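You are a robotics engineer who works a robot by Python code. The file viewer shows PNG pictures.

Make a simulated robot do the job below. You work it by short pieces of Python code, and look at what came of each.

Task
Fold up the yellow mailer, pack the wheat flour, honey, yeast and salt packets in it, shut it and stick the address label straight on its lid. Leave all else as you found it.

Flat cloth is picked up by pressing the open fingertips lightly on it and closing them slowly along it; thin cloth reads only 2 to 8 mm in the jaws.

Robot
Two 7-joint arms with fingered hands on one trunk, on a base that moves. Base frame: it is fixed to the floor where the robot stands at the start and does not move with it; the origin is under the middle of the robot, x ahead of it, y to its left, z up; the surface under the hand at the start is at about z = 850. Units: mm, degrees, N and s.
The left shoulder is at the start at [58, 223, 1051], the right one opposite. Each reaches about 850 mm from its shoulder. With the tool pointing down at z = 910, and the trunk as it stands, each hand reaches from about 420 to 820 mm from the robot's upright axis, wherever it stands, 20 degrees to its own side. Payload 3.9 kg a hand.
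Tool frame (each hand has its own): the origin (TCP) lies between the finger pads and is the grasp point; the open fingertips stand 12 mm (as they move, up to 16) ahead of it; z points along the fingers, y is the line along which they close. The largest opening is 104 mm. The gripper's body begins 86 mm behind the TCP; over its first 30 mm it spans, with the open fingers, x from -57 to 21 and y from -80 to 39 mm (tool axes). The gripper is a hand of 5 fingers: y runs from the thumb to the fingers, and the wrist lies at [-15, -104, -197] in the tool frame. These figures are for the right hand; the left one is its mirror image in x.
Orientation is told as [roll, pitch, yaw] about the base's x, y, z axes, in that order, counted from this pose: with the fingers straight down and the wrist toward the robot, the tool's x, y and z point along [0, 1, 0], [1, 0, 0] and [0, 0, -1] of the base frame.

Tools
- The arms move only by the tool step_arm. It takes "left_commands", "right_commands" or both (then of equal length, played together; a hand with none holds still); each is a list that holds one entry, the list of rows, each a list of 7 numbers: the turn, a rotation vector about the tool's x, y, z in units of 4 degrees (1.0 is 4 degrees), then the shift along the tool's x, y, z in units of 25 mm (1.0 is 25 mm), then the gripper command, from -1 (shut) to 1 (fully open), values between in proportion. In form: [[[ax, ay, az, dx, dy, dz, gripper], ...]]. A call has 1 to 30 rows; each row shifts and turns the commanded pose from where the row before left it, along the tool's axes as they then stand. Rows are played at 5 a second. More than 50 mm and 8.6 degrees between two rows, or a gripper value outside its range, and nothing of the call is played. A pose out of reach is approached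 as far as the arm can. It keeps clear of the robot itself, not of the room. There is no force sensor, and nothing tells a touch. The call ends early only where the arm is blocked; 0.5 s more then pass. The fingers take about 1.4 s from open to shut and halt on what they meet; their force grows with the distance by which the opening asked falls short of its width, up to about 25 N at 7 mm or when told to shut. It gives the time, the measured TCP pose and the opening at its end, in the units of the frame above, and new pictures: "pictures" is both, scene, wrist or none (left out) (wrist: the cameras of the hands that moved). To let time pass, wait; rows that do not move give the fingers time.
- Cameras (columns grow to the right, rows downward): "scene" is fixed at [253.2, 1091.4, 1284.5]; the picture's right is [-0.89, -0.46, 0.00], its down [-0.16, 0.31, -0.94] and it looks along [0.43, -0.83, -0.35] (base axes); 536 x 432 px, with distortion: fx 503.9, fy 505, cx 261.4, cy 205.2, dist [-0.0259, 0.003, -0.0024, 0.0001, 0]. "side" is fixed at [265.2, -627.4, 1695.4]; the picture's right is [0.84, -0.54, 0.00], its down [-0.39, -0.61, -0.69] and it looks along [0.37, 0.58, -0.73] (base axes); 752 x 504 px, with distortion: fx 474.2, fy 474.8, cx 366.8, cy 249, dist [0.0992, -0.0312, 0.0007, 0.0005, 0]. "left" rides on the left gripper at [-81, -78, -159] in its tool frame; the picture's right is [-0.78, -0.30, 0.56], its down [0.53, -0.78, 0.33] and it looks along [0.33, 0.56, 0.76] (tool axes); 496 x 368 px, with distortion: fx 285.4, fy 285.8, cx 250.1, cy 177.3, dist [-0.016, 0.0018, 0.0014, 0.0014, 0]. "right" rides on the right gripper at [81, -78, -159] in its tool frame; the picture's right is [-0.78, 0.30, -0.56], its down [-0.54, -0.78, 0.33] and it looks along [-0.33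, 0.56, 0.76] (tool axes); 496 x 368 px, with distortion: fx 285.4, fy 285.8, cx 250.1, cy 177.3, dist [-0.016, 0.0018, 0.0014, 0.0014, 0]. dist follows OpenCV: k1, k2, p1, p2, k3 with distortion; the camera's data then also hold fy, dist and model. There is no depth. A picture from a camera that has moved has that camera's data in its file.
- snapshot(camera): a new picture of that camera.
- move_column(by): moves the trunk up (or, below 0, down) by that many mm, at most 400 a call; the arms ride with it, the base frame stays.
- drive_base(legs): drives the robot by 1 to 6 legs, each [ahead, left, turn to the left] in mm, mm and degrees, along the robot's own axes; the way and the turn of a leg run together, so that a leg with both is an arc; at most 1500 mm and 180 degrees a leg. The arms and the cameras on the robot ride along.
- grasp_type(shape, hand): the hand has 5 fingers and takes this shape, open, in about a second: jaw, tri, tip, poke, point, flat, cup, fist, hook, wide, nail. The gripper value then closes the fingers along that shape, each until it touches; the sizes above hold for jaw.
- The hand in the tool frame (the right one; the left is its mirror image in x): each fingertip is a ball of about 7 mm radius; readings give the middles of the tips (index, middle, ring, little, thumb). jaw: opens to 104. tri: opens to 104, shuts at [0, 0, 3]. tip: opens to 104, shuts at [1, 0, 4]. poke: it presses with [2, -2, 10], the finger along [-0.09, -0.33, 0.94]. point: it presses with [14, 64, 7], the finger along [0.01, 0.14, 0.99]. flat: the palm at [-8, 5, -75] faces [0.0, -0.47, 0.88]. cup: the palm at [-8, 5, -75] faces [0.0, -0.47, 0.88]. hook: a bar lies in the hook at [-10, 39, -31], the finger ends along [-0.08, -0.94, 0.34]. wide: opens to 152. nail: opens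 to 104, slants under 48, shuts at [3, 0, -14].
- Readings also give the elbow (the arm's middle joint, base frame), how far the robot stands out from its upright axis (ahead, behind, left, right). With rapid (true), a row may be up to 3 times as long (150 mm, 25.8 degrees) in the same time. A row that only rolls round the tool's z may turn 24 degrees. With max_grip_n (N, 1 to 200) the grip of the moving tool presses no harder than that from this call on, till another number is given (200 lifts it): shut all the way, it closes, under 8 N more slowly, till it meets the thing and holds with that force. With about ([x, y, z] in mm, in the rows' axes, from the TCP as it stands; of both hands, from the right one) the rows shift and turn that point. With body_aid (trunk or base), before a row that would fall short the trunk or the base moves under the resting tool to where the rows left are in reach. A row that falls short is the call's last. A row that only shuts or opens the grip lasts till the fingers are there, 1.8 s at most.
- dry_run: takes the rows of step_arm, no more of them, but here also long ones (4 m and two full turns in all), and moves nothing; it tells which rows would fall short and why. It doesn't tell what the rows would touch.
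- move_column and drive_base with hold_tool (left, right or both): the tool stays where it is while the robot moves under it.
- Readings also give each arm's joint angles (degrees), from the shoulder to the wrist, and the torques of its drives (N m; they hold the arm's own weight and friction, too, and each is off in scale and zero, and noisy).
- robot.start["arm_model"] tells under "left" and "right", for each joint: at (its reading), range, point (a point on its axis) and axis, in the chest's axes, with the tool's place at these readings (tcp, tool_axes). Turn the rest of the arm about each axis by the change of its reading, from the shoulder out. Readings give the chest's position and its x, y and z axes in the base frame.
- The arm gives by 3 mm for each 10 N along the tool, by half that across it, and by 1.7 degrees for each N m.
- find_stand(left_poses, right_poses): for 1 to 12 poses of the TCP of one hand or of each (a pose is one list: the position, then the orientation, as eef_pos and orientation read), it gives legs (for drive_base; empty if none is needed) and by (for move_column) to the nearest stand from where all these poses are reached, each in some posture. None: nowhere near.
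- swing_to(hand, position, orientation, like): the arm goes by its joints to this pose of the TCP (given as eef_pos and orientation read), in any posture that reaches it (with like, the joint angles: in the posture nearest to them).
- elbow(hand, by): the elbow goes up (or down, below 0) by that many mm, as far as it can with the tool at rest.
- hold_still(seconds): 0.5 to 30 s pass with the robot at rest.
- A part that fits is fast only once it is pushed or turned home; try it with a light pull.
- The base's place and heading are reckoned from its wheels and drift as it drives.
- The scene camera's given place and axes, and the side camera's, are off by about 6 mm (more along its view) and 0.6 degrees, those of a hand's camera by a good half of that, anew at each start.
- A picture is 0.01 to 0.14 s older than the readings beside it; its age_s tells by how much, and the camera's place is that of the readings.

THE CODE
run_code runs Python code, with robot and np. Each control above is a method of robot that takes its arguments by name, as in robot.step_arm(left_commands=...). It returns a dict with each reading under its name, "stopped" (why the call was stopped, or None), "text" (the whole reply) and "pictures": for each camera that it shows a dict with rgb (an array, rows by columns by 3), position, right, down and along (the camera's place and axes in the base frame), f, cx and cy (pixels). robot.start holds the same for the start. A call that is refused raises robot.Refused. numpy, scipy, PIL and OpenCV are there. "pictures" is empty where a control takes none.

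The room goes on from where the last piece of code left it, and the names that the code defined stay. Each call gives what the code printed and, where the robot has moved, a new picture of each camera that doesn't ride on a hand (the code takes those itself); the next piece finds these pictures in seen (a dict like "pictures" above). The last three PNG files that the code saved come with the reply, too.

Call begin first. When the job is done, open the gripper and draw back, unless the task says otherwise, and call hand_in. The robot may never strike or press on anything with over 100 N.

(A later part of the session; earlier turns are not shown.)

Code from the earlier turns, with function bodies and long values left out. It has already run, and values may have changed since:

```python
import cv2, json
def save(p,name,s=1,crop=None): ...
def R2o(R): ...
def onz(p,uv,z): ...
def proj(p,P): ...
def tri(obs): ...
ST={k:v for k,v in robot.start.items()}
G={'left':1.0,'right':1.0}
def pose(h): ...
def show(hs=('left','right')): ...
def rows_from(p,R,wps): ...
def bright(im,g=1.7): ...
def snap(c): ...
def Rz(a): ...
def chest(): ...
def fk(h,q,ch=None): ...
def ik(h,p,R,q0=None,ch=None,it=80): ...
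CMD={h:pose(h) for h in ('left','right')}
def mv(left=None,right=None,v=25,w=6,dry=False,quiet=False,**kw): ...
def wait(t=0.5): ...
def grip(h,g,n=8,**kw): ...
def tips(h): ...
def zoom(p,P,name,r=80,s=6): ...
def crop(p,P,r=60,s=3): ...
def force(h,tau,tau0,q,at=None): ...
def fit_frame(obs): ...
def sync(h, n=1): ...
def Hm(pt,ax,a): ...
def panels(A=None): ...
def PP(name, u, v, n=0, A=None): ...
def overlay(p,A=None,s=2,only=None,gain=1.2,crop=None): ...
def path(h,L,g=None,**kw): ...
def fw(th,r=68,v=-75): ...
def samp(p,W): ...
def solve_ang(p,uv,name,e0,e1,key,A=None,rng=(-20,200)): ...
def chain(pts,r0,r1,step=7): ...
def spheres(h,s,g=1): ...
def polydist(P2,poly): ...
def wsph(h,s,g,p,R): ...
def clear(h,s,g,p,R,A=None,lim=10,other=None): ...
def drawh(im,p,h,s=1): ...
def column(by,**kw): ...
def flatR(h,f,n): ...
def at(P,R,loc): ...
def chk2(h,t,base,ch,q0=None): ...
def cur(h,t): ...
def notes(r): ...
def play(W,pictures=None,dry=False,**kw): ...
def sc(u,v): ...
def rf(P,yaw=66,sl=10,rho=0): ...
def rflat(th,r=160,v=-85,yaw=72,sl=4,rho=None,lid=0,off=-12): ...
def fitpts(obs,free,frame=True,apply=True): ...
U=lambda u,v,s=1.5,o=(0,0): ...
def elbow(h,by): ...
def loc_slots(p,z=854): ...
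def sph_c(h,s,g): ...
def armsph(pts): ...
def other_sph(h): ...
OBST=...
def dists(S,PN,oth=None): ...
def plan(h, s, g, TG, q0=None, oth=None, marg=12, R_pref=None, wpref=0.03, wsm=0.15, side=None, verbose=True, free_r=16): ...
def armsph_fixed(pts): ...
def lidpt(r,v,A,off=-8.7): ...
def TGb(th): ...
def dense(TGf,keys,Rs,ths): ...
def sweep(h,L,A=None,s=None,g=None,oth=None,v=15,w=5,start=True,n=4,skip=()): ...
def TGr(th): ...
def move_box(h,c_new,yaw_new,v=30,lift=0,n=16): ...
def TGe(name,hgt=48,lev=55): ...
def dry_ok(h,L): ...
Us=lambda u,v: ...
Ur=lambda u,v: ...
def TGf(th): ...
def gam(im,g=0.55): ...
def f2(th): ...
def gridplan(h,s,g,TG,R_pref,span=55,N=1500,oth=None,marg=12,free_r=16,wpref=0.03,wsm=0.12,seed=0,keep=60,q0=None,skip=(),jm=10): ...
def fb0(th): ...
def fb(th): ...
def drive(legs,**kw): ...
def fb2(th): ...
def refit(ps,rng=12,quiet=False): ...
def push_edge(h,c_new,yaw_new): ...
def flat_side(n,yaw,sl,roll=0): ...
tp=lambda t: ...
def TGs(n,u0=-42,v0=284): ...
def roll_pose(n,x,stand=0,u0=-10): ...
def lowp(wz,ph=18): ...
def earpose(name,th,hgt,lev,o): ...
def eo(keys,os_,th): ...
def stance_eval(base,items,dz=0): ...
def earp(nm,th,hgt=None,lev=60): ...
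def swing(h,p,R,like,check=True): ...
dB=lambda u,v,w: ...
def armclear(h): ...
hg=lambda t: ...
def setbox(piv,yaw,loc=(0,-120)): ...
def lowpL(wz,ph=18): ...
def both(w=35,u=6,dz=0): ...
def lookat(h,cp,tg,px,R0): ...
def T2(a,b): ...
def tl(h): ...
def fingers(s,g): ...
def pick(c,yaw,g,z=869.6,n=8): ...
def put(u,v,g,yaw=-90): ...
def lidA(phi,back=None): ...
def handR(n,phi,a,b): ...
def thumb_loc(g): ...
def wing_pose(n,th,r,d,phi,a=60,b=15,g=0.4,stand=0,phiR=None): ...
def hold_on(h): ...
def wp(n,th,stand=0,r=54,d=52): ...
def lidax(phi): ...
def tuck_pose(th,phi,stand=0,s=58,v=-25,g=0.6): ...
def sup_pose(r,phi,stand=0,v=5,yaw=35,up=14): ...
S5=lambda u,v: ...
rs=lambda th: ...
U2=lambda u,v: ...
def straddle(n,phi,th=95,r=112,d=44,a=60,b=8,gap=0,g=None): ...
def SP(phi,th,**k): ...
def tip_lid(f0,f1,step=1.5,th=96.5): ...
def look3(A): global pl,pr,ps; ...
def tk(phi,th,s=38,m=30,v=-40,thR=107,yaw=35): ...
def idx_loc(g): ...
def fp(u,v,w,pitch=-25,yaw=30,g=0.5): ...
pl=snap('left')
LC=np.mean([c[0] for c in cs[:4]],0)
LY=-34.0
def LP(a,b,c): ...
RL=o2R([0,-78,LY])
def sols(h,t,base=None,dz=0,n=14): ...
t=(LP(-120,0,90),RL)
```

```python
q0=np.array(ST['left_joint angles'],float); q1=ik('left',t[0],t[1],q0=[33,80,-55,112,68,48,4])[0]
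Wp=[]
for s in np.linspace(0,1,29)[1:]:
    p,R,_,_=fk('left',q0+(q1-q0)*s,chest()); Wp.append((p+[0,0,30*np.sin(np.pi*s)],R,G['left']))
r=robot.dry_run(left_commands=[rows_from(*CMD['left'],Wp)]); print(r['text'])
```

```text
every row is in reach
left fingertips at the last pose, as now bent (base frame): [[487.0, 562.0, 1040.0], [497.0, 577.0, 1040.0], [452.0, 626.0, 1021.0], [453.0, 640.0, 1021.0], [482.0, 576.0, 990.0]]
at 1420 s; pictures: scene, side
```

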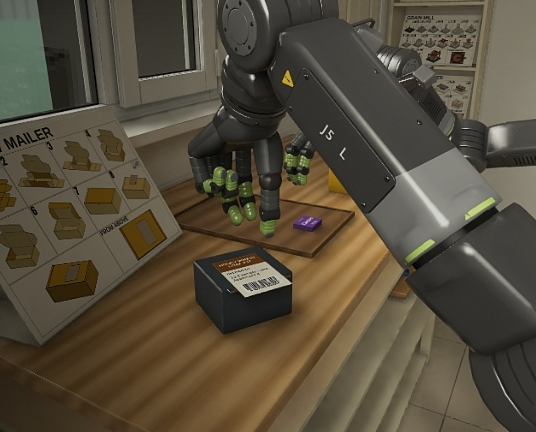

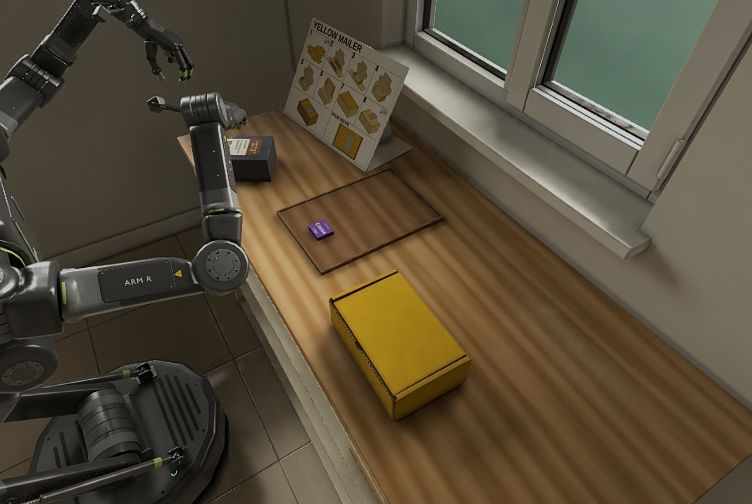

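```python
play({'left':Wp[:14]}); show()
play({'left':Wp[14:]}); wait(0.5); show()
pl=snap('left'); save(cv2.resize(pl['rgb'],None,fx=2,fy=2,interpolation=cv2.INTER_CUBIC),'a.png')
```

```text
left [596.6, 634.4, 1031.8] [2.6, -37.1, -23.1] w 35.5 J [53.6, 68.5, -32.1, 99.9, 77.6, -35.3, -1.7] elb [136.6, 805.2, 1029.7]
right [515.1, 383.9, 1042.8] [10.8, -14.2, 50.1] w 77.7 J [79.8, 11.6, -49.3, 92.2, 65.1, -74.6, 20.4] elb [350.0, 10.4, 1028.5]
t 1423.5 stopped None
left [484.1, 576.2, 1016.9] [0.4, -77.8, -34.4] w 35.3 J [29.4, 85.0, -48.6, 114.3, 69.0, 45.7, 5.7] elb [58.0, 831.8, 1066.7]
right [515.1, 383.9, 1042.8] [10.8, -14.2, 50.1] w 77.7 J [80.1, 11.5, -49.2, 92.1, 65.2, -74.7, 20.4] elb [354.9, 10.3, 1026.5]
t 1427.2 stopped None
at 1427 s; pictures: scene, side, a.png
```

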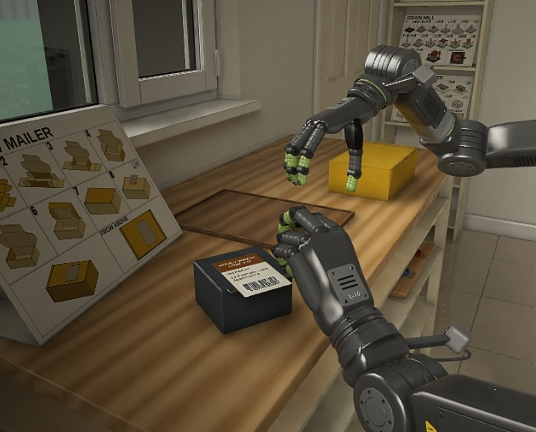

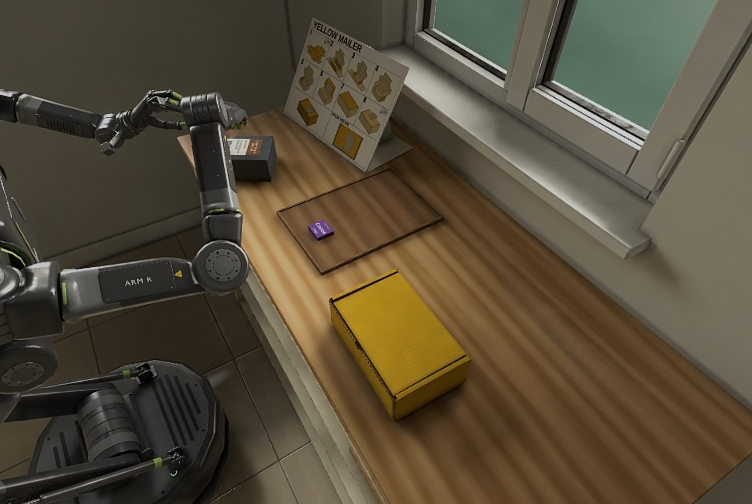

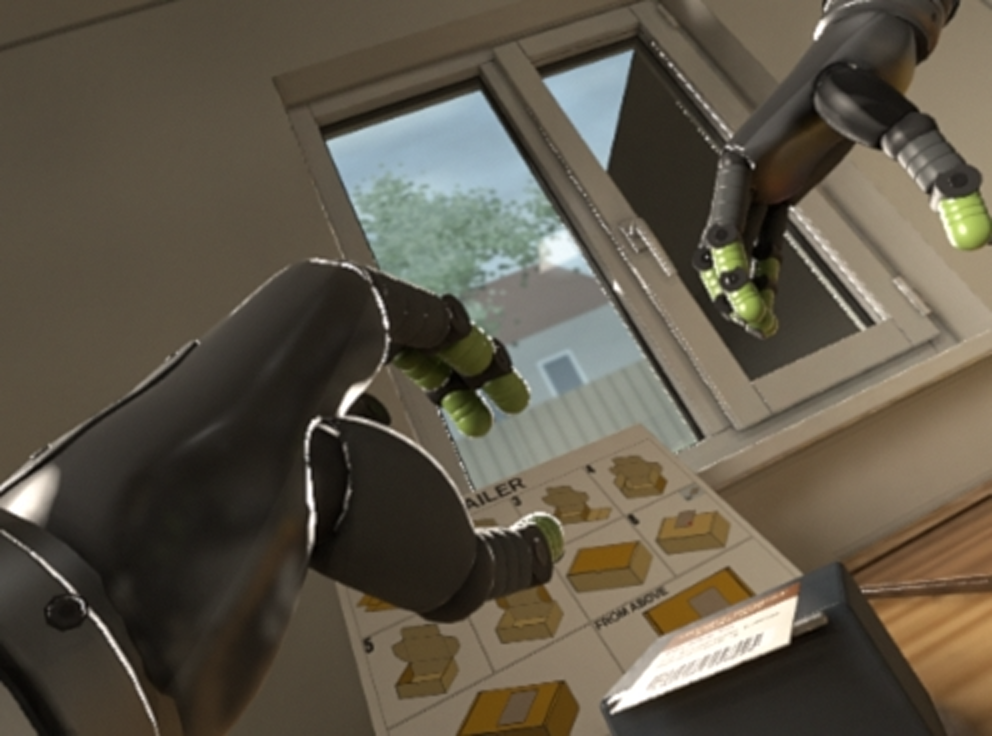

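```python
mv(left=(LP(-120,0,20),RL),v=15,quiet=True); mv(left=(LP(-100,0,1),RL),v=10)
tR=lookat('right',LP(-40,-230,140),LP(-40,0,0),(150,170),(0,-45,55)); print(R2o(tR[1]).round(),cur('right',tR)); sweep('right',[tR])
```

```text
err left [-0.  -0.2 -1.6] [ 0.1 -0.   0.1]
[  2. -32.  57.] r [569. 425. 972.] e0/0 m37 q[ 73.  14. -61.  88.  57. -41.  11.] elb[341.   1. 987.] wr[ 481.  252. 1083.]
sweep right [(7.0, 'obst4', 'thumb', 0), (86.5, 'obst3', 'thumb', 0)]
at 1430 s; pictures: scene, side
```

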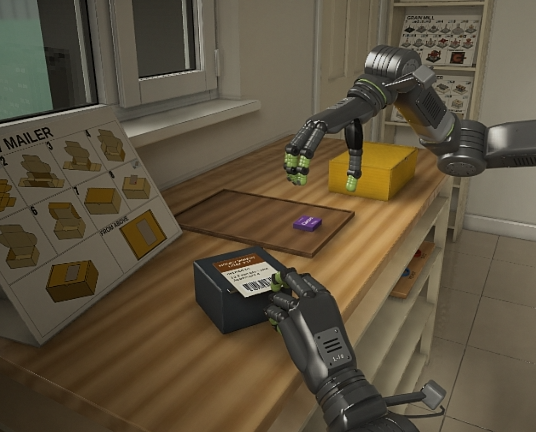

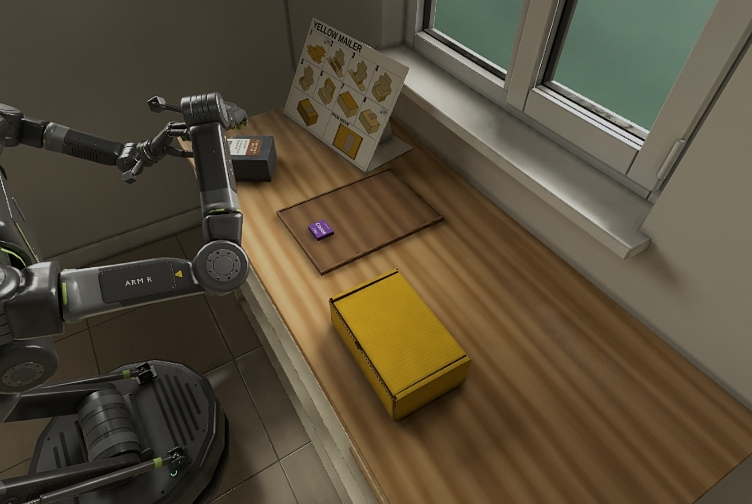

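```python
tR=lookat('right',LP(-50,-260,175),LP(-40,0,0),(150,190),(0,-45,55)); print(R2o(tR[1]).round(),cur('right',tR)); c=sweep('right',[tR])
if c>30:
    mv(right=(tR[0],tR[1],0.5),v=15,w=5); wait(0.6)
    pr=snap('right'); pl=snap('left')
    def lab_ov(p,C,s=2,gain=1.2,crop=None,extra=()):
        im=cv2.resize(bright(p['rgb'],gain),None,fx=s,fy=s,interpolation=cv2.INTER_CUBIC)
        for u,v in (proj(p,np.array(list(C)+list(extra)))+.5)*s-.5: cv2.drawMarker(im,(int(round(u)),int(round(v))),(255,0,0),cv2.MARKER_CROSS,9,1)
        return im if crop is None else im[crop[1]*s:crop[3]*s,crop[0]*s:crop[2]*s]
    LCN=[(56.7,37.7,0),(56.7,-37.7,0),(-56.7,-37.7,0),(-56.7,37.7,0)]
    save(lab_ov(pl,[LP(*c) for c in LCN],3,1.3,(150,120,496,368),tips('left')),'a.png'); save(lab_ov(pr,[LP(*c) for c in LCN],4,1.4,(20,80,280,300),tips('left')),'b.png')
```

```text
[  3. -33.  56.] r [ 544.  407. 1008.] e0/0 m41 q[ 74.  18. -59.  96.  56. -46.  16.] elb[339. -21. 997.] wr[ 456.  232. 1117.]
sweep right [(46.7, 'obst4', 'thumb', 0)]
  err right [-1.2 -1.   1.8] [-0.1  0.1  0.2]
at 1432 s; pictures: scene, side, a.png, b.png
```

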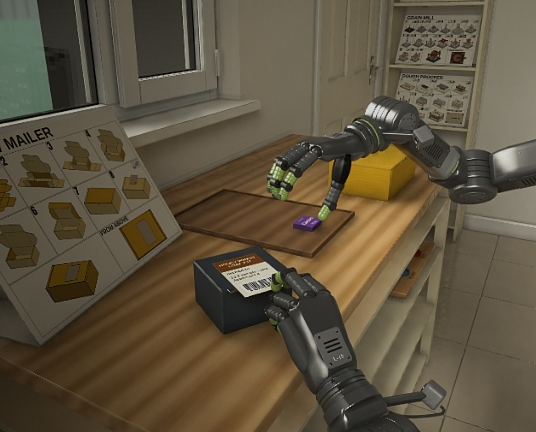

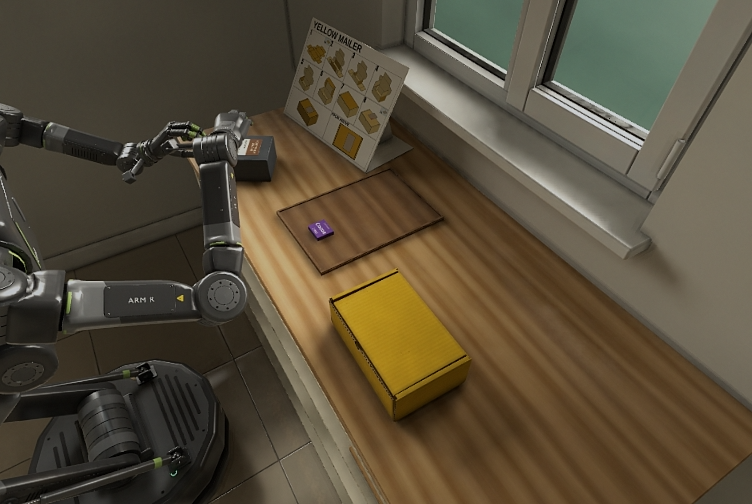

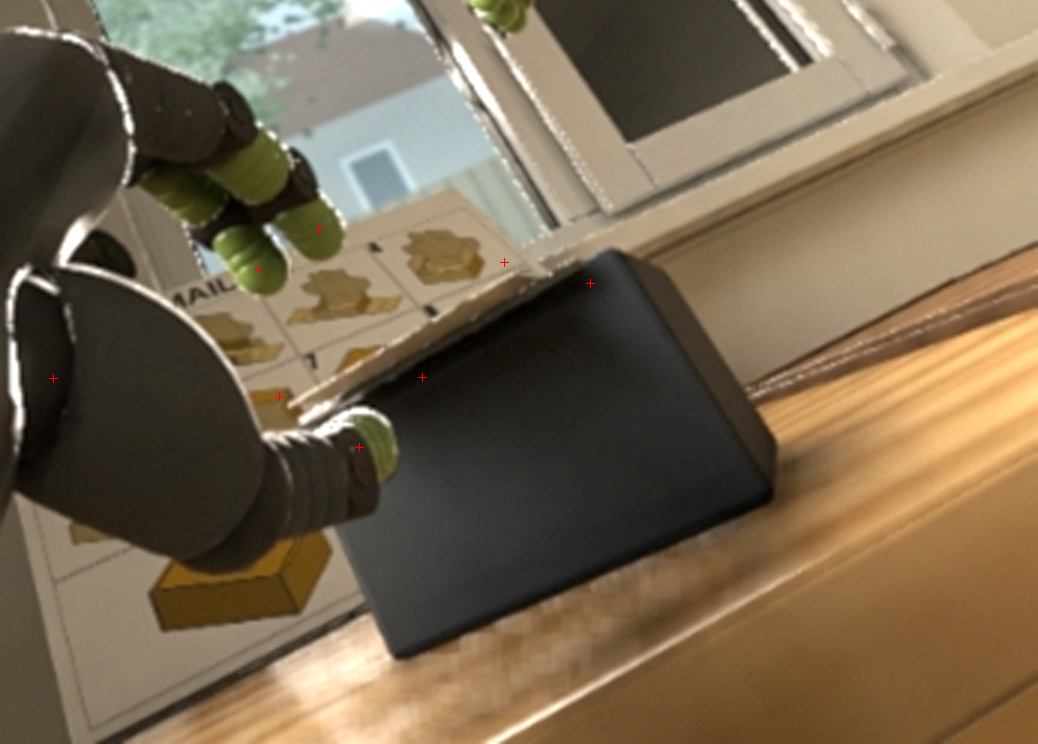

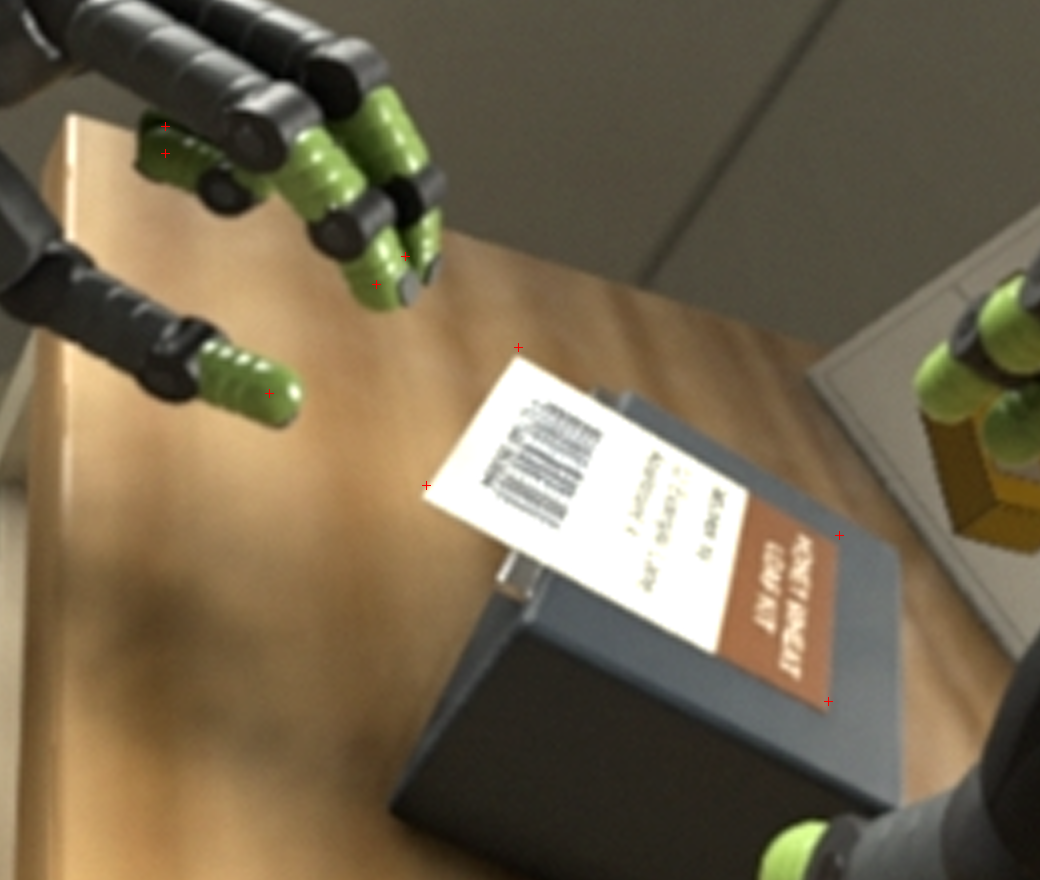

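```python
save(cv2.resize(bright(pl['rgb'],1.3)[190:280,230:370],None,fx=8,fy=8,interpolation=cv2.INTER_CUBIC),'a.png')
for a,b,c in zip([(288,405),(522,258)],[(519,356),(423,496)],(LCN[3],LCN[2])):
    X,e=tri([(pl,U(*a,3,(150,120))),(pr,U(*b,4,(20,80)))]); print((Rz(-LY)@(X-LC)).round(1),e)
for z in (926,927.7):
  print([(Rz(-LY)@(onz(pr,U(*b,4,(20,80))[None],z)[0]-LC)).round(1) for b in [(838,545),(826,712),(423,496),(519,356)]])
```

```text
[-55.   37.5  -2.9] [array([-0.5, -0.3]), array([-0.1,  0.4])]
[-55.7 -41.6  -0.7] [array([-0.7, -0.3]), array([-0.2,  0.6])]
[array([57.7, 35.1, -1.7]), array([ 57.3, -40. ,  -1.7]), array([-55.9, -39.5,  -1.7]), array([-55.2,  36.3,  -1.7])]
[array([56.6, 32.3, -0. ]), array([ 56.3, -42.1,  -0. ]), array([-55.8, -41.6,  -0. ]), array([-55.1,  33.5,  -0. ])]
at 1432 s; pictures: a.png
```

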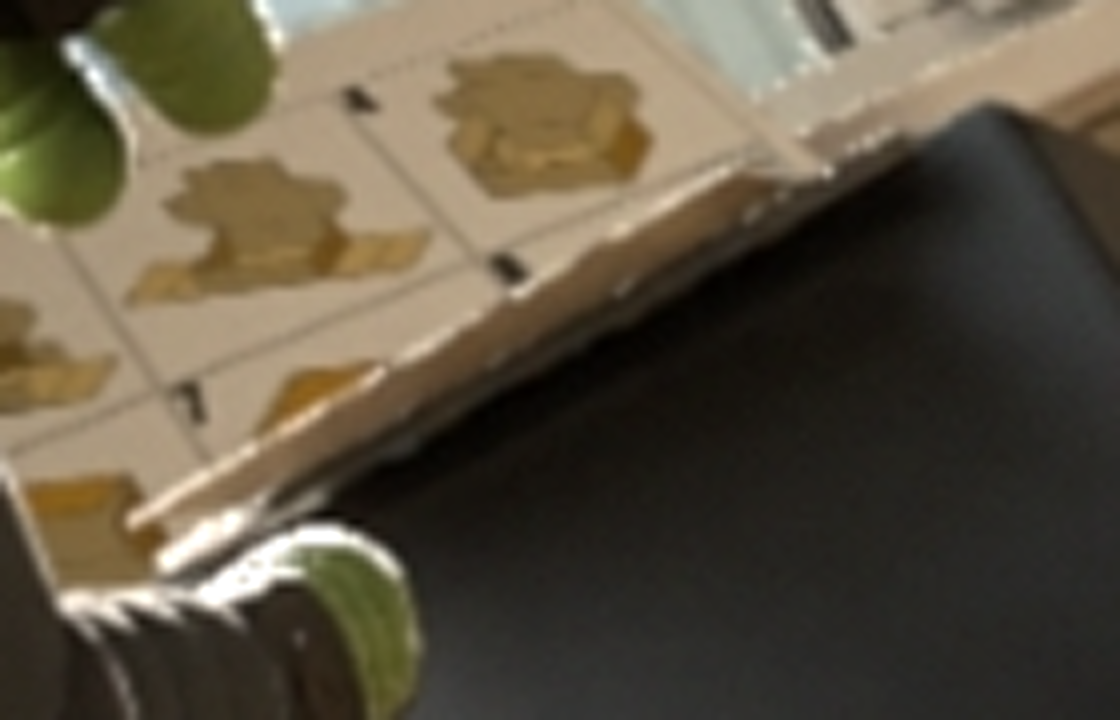

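```python
LC=LP(0.8,-2,-1.8)
mv(left=(LP(-70,0,1),RL,-0.55),v=10,quiet=True); mv(left=(LP(-47,0,1),RL,-0.55),v=5); wait(0.6)
print([(Rz(-LY)@(x-LC)).round(1) for x in tips('left')]); show()
pr=snap('right'); pl=snap('left')
save(lab_ov(pl,[LP(*c) for c in LCN],4,1.3,(170,150,430,340),tips('left')),'a.png'); save(lab_ov(pr,[LP(*c) for c in LCN],4,1.4,(20,80,280,300),tips('left')),'b.png')
```

```text
err left [-0.5  0.3 -1.3] [ 0.2  0.  -0. ]
[array([-39.8,  -9.2,  17.5]), array([-41.1,   9.2,  17.8]), array([-102.9,   24.8,    4.5]), array([-110.2,   35.7,    4.7]), array([-48.7,   0.1, -19.1])]
left [543.9, 532.1, 925.7] [0.4, -77.8, -34.4] w 24.3 J [33.0, 63.1, -52.5, 98.0, 56.0, 42.2, 6.2] elb [115.4, 787.4, 963.1]
right [542.4, 405.3, 1009.9] [3.0, -32.6, 56.1] w 77.7 J [68.5, 13.4, -50.2, 96.2, 54.0, -52.8, 10.2] elb [331.9, -2.0, 963.9]
t 1434.8 stopped None
at 1435 s; pictures: scene, side, a.png, b.png
```

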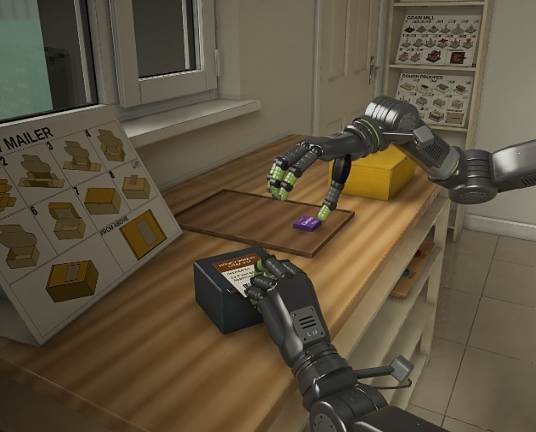

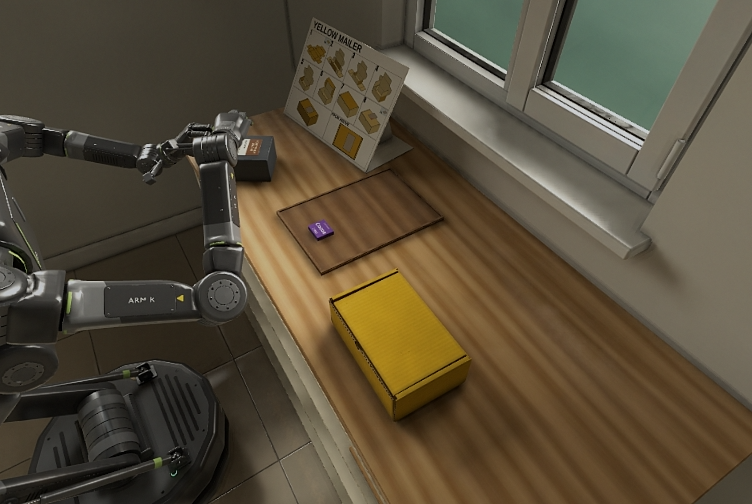

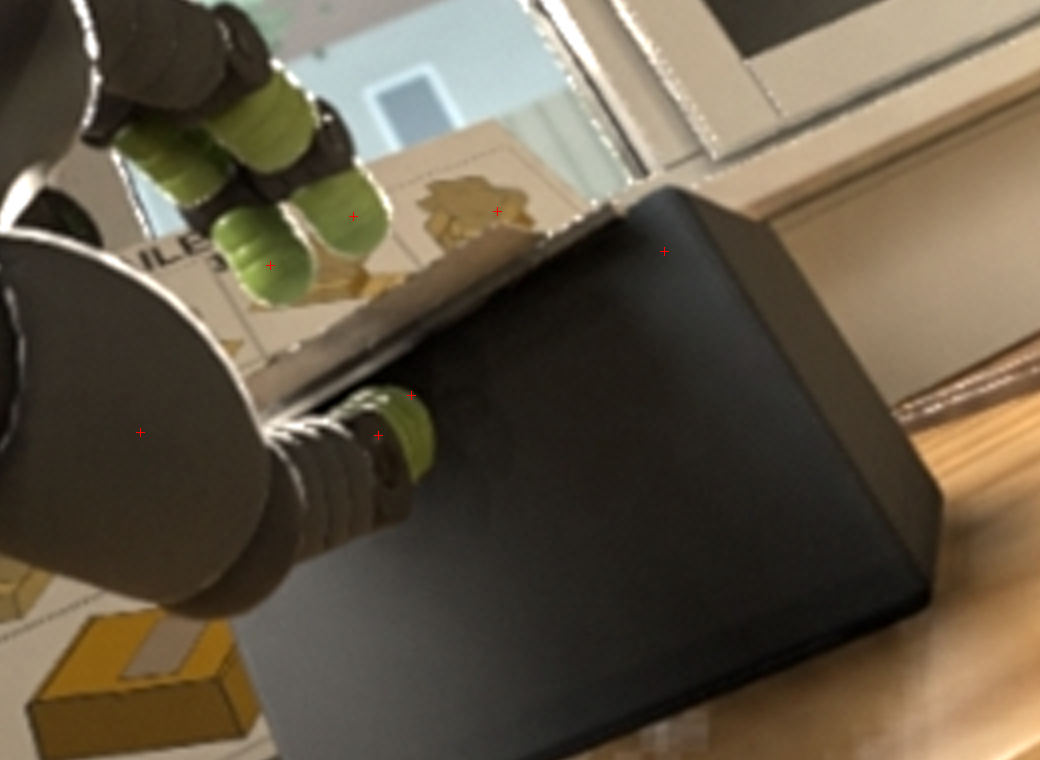

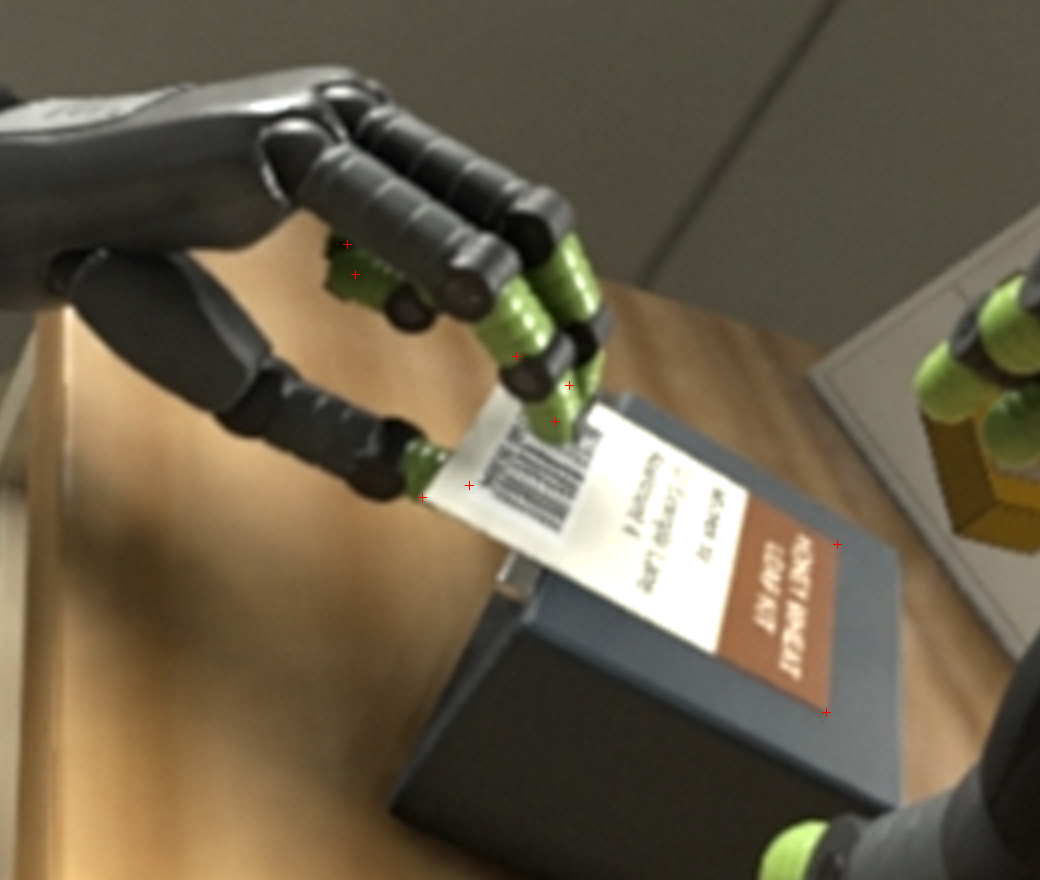

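```python
mv(left=(LP(-45.5,0,0.3),RL,-0.55),v=5,quiet=True)
grip('left',-0.8,3,max_grip_n=8); grip('left',-1,8,max_grip_n=8); wait(0.6)
print([(Rz(-LY)@(x-LC)).round(1) for x in tips('left')]); show()
pr=snap('right'); pl=snap('left')
save(lab_ov(pl,[LP(*c) for c in LCN],4,1.3,(170,150,430,340),tips('left')),'a.png'); save(lab_ov(pr,[LP(*c) for c in LCN],4,1.4,(20,80,280,300),tips('left')),'b.png')
```

```text
[array([-42.1,  -7.8,   4.2]), array([-42.3,   9.3,   4.2]), array([-111.9,   24.7,    7.8]), array([-118.7,   37.1,    8.4]), array([-46.1,   1. ,  -6.1])]
left [544.3, 532.3, 925.2] [0.5, -77.9, -34.4] w 0.0 J [33.1, 62.9, -52.6, 97.7, 55.8, 42.3, 6.3] elb [115.9, 787.3, 964.4]
right [542.4, 405.3, 1009.9] [3.0, -32.6, 56.1] w 77.7 J [68.5, 13.4, -50.3, 96.1, 54.0, -52.8, 10.2] elb [331.9, -2.0, 963.9]
t 1439.5 stopped None
at 1440 s; pictures: scene, side, a.png, b.png
```

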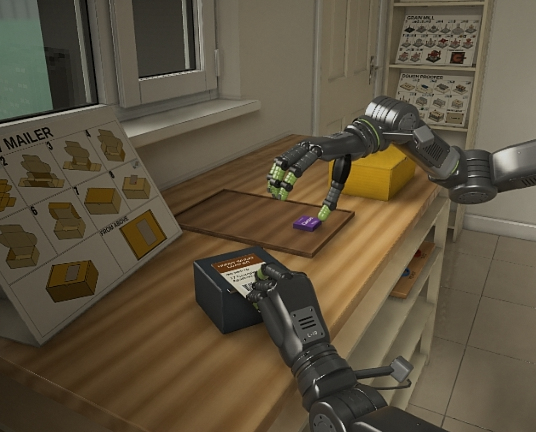

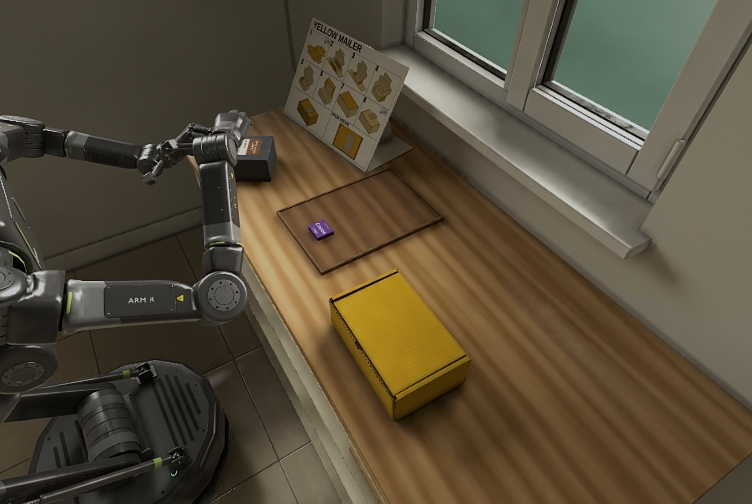

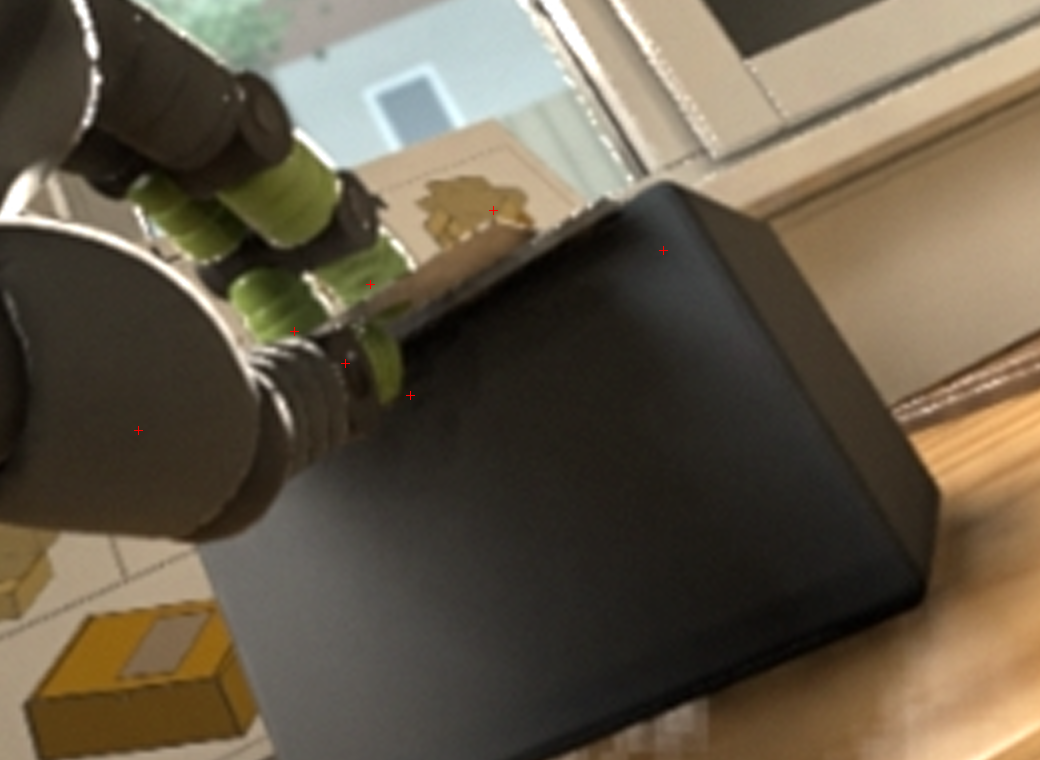

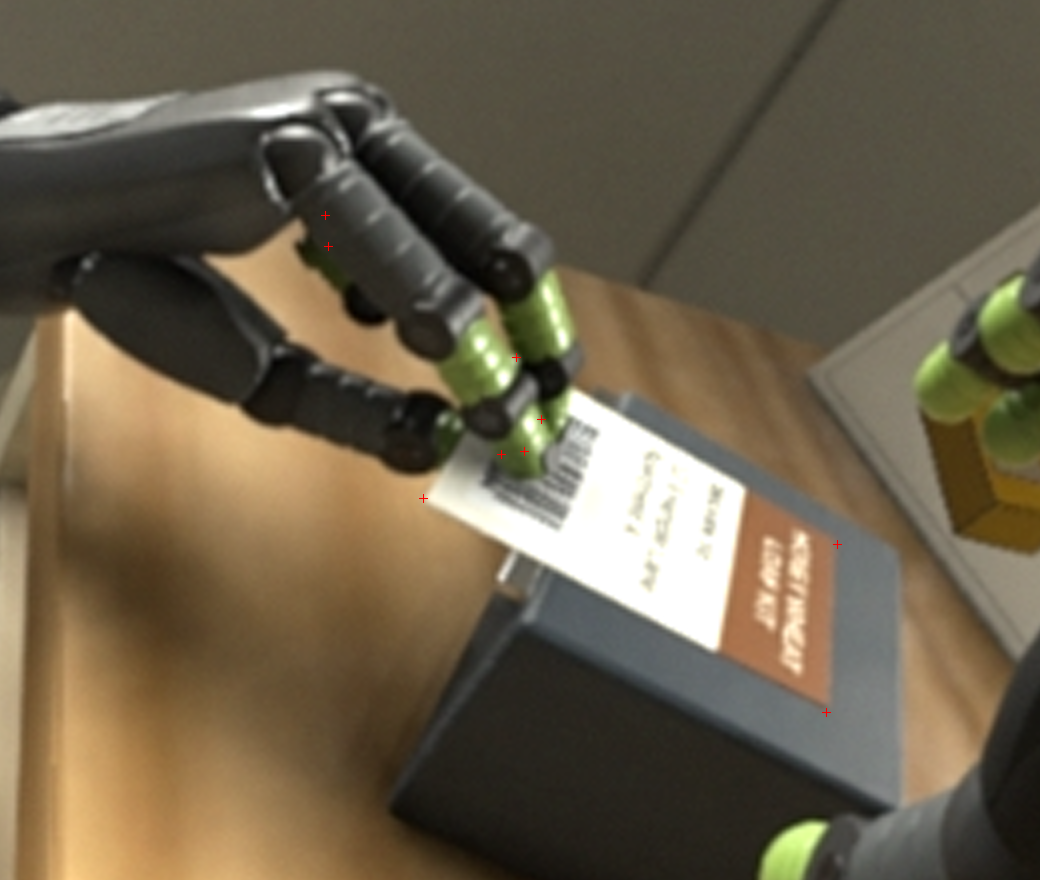

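```python
mv(left=(LP(-46.5,0,8),RL),v=2,quiet=True); wait(0.5)
pr=snap('right'); save(lab_ov(pr,[LP(*c) for c in LCN],4,1.2,(20,60,280,300),tips('left')),'a.png')
mv(left=(LP(-50,0,25),RL),v=3); wait(0.5); show()
pr=snap('right'); pl=snap('left')
save(lab_ov(pl,[LP(*c) for c in LCN],4,1.3,(170,150,430,340),tips('left')),'c.png'); save(lab_ov(pr,[LP(*c) for c in LCN],4,1.2,(20,60,280,300),tips('left')),'b.png')
```

```text
err left [-0.3  0.4 -1.5] [0.2 0.1 0.1]
left [541.7, 534.1, 949.9] [0.4, -77.8, -34.3] w 0.0 J [33.1, 65.5, -50.5, 101.5, 58.2, 39.8, 5.6] elb [109.8, 794.1, 976.9]
right [542.4, 405.3, 1009.9] [3.0, -32.6, 56.1] w 77.7 J [68.5, 13.5, -50.2, 96.2, 54.0, -52.8, 10.2] elb [331.9, -2.0, 963.9]
t 1443.5 stopped None
at 1444 s; pictures: scene, side, a.png, c.png, b.png
```

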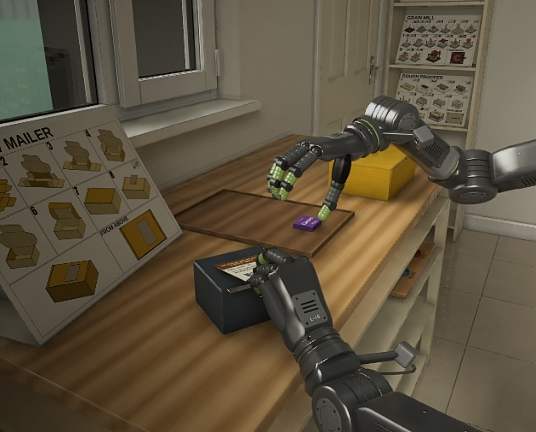

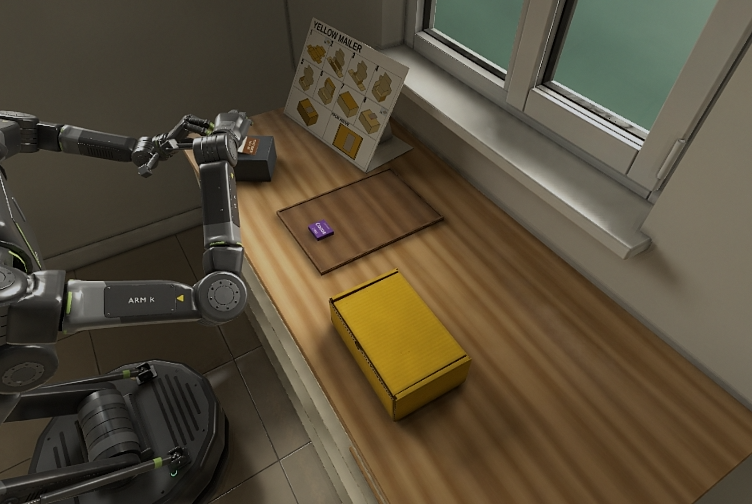

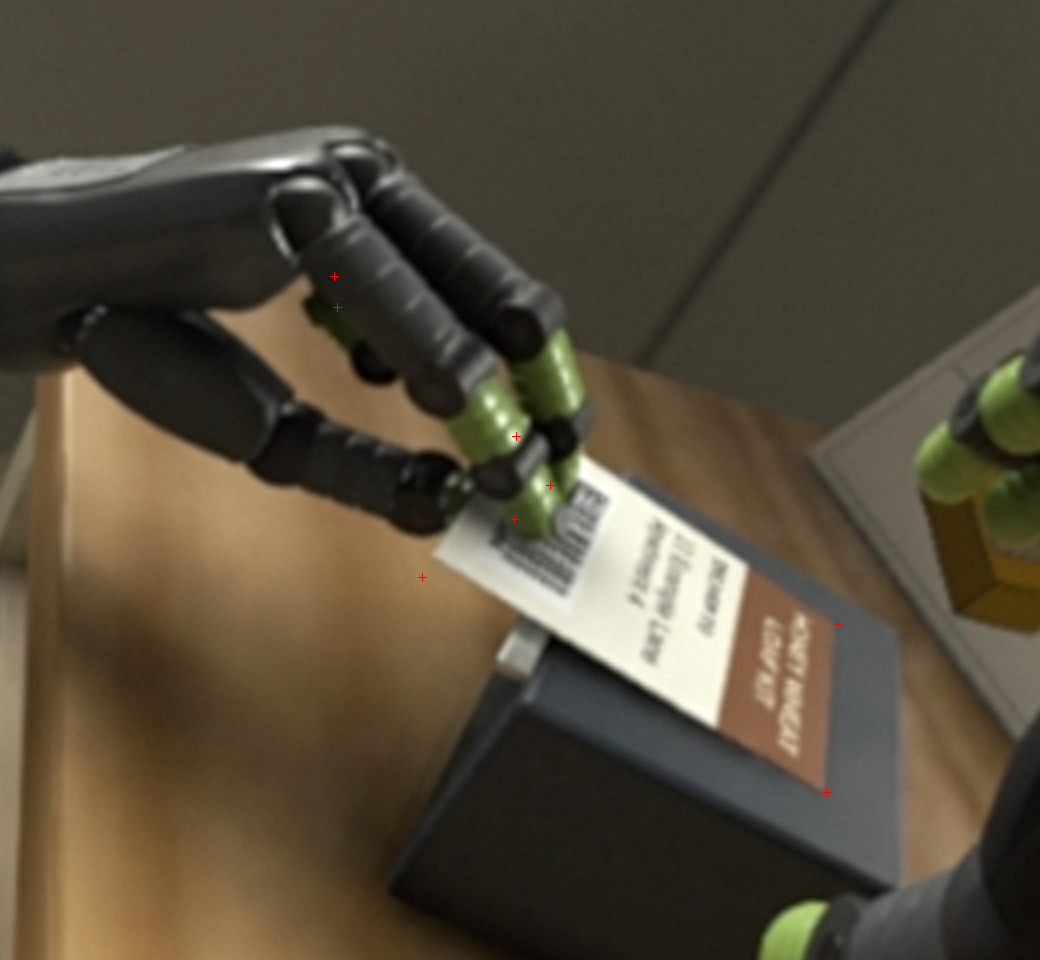

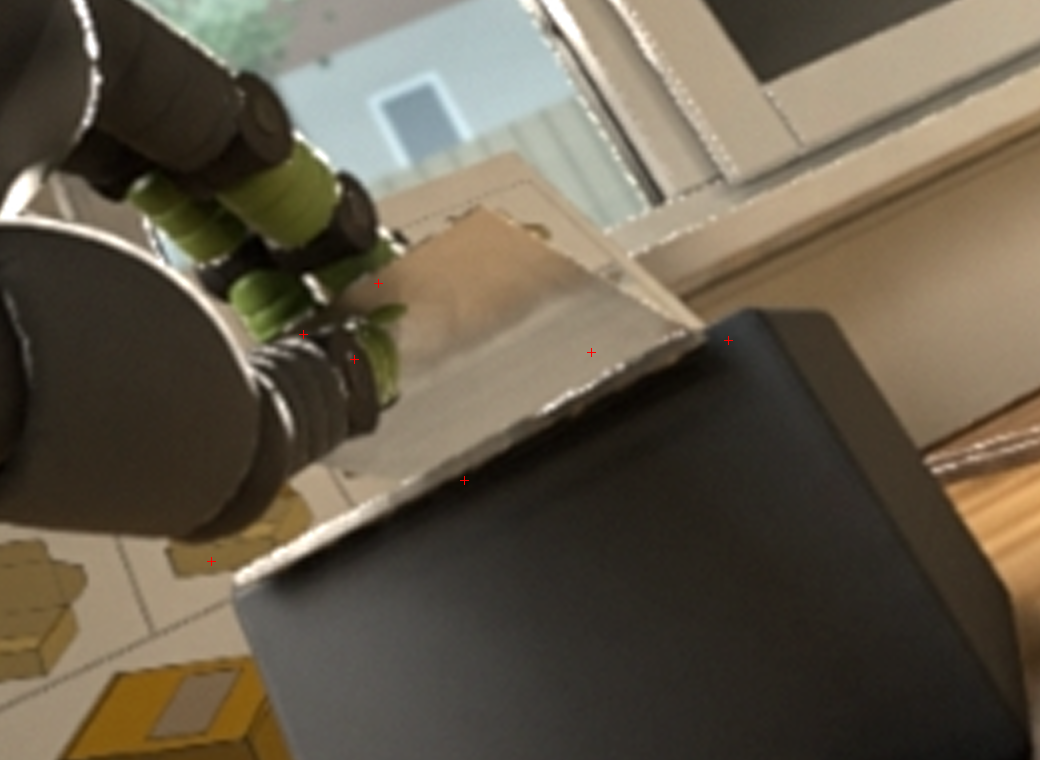

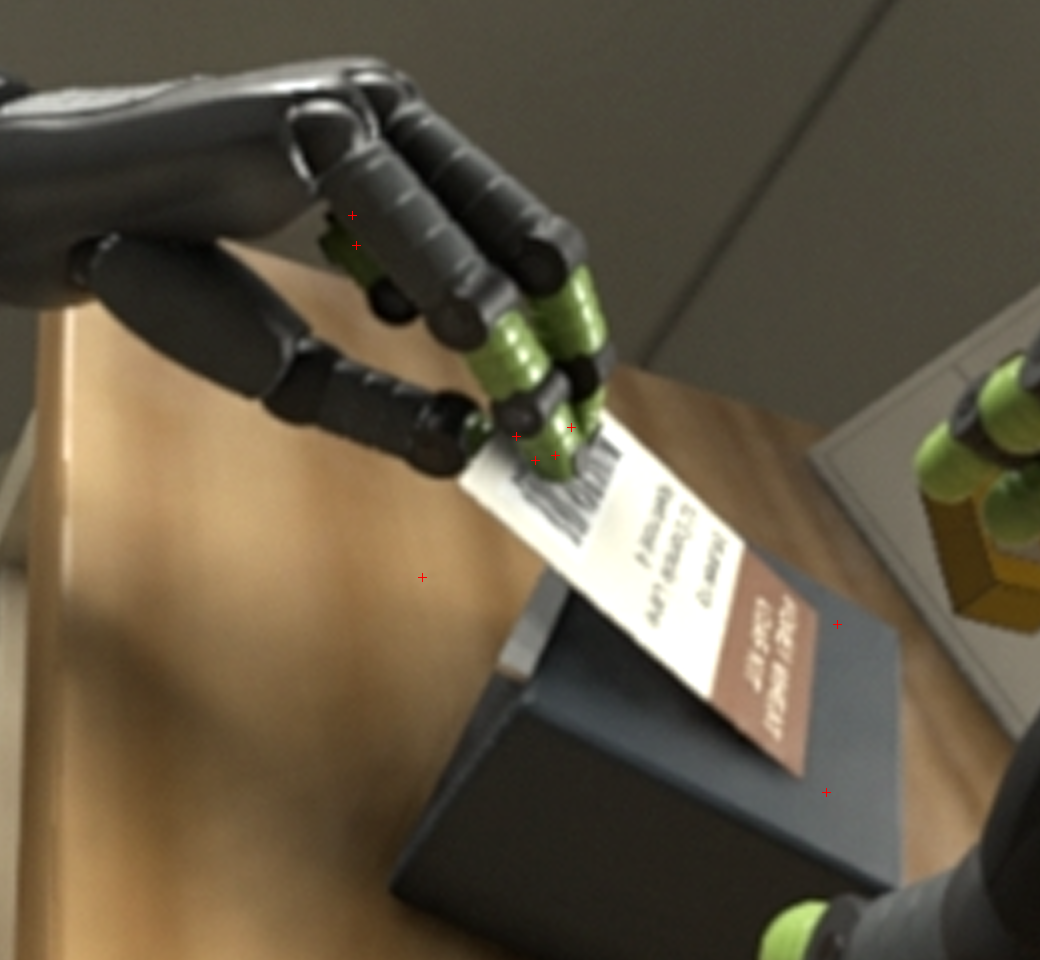

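```python
mv(left=(LP(-51,0,45),RL),v=3,quiet=True); wait(0.5)
pr=snap('right'); save(lab_ov(pr,[LP(*c) for c in LCN],4,1.2,(20,40,280,280),tips('left')),'a.png')
mv(left=(LP(-52,0,70),RL),v=4); wait(0.5); show()
pr=snap('right'); pl=snap('left')
save(lab_ov(pl,[LP(*c) for c in LCN],4,1.3,(170,150,430,368),tips('left')),'c.png'); save(lab_ov(pr,[LP(*c) for c in LCN],4,1.2,(20,40,280,280),tips('left')),'b.png')
```

```text
err left [ 0.3  0.3 -0.7] [ 0.1 -0.1  0.1]
left [540.7, 534.8, 995.2] [0.5, -78.0, -34.4] w 0.0 J [34.4, 68.6, -46.6, 106.7, 62.7, 34.4, 4.6] elb [104.3, 802.8, 995.1]
right [542.4, 405.4, 1009.9] [3.0, -32.6, 56.1] w 77.7 J [68.5, 13.5, -50.2, 96.2, 54.0, -52.8, 10.2] elb [331.9, -2.0, 963.9]
t 1448.1 stopped None
at 1448 s; pictures: scene, side, a.png, c.png, b.png
```

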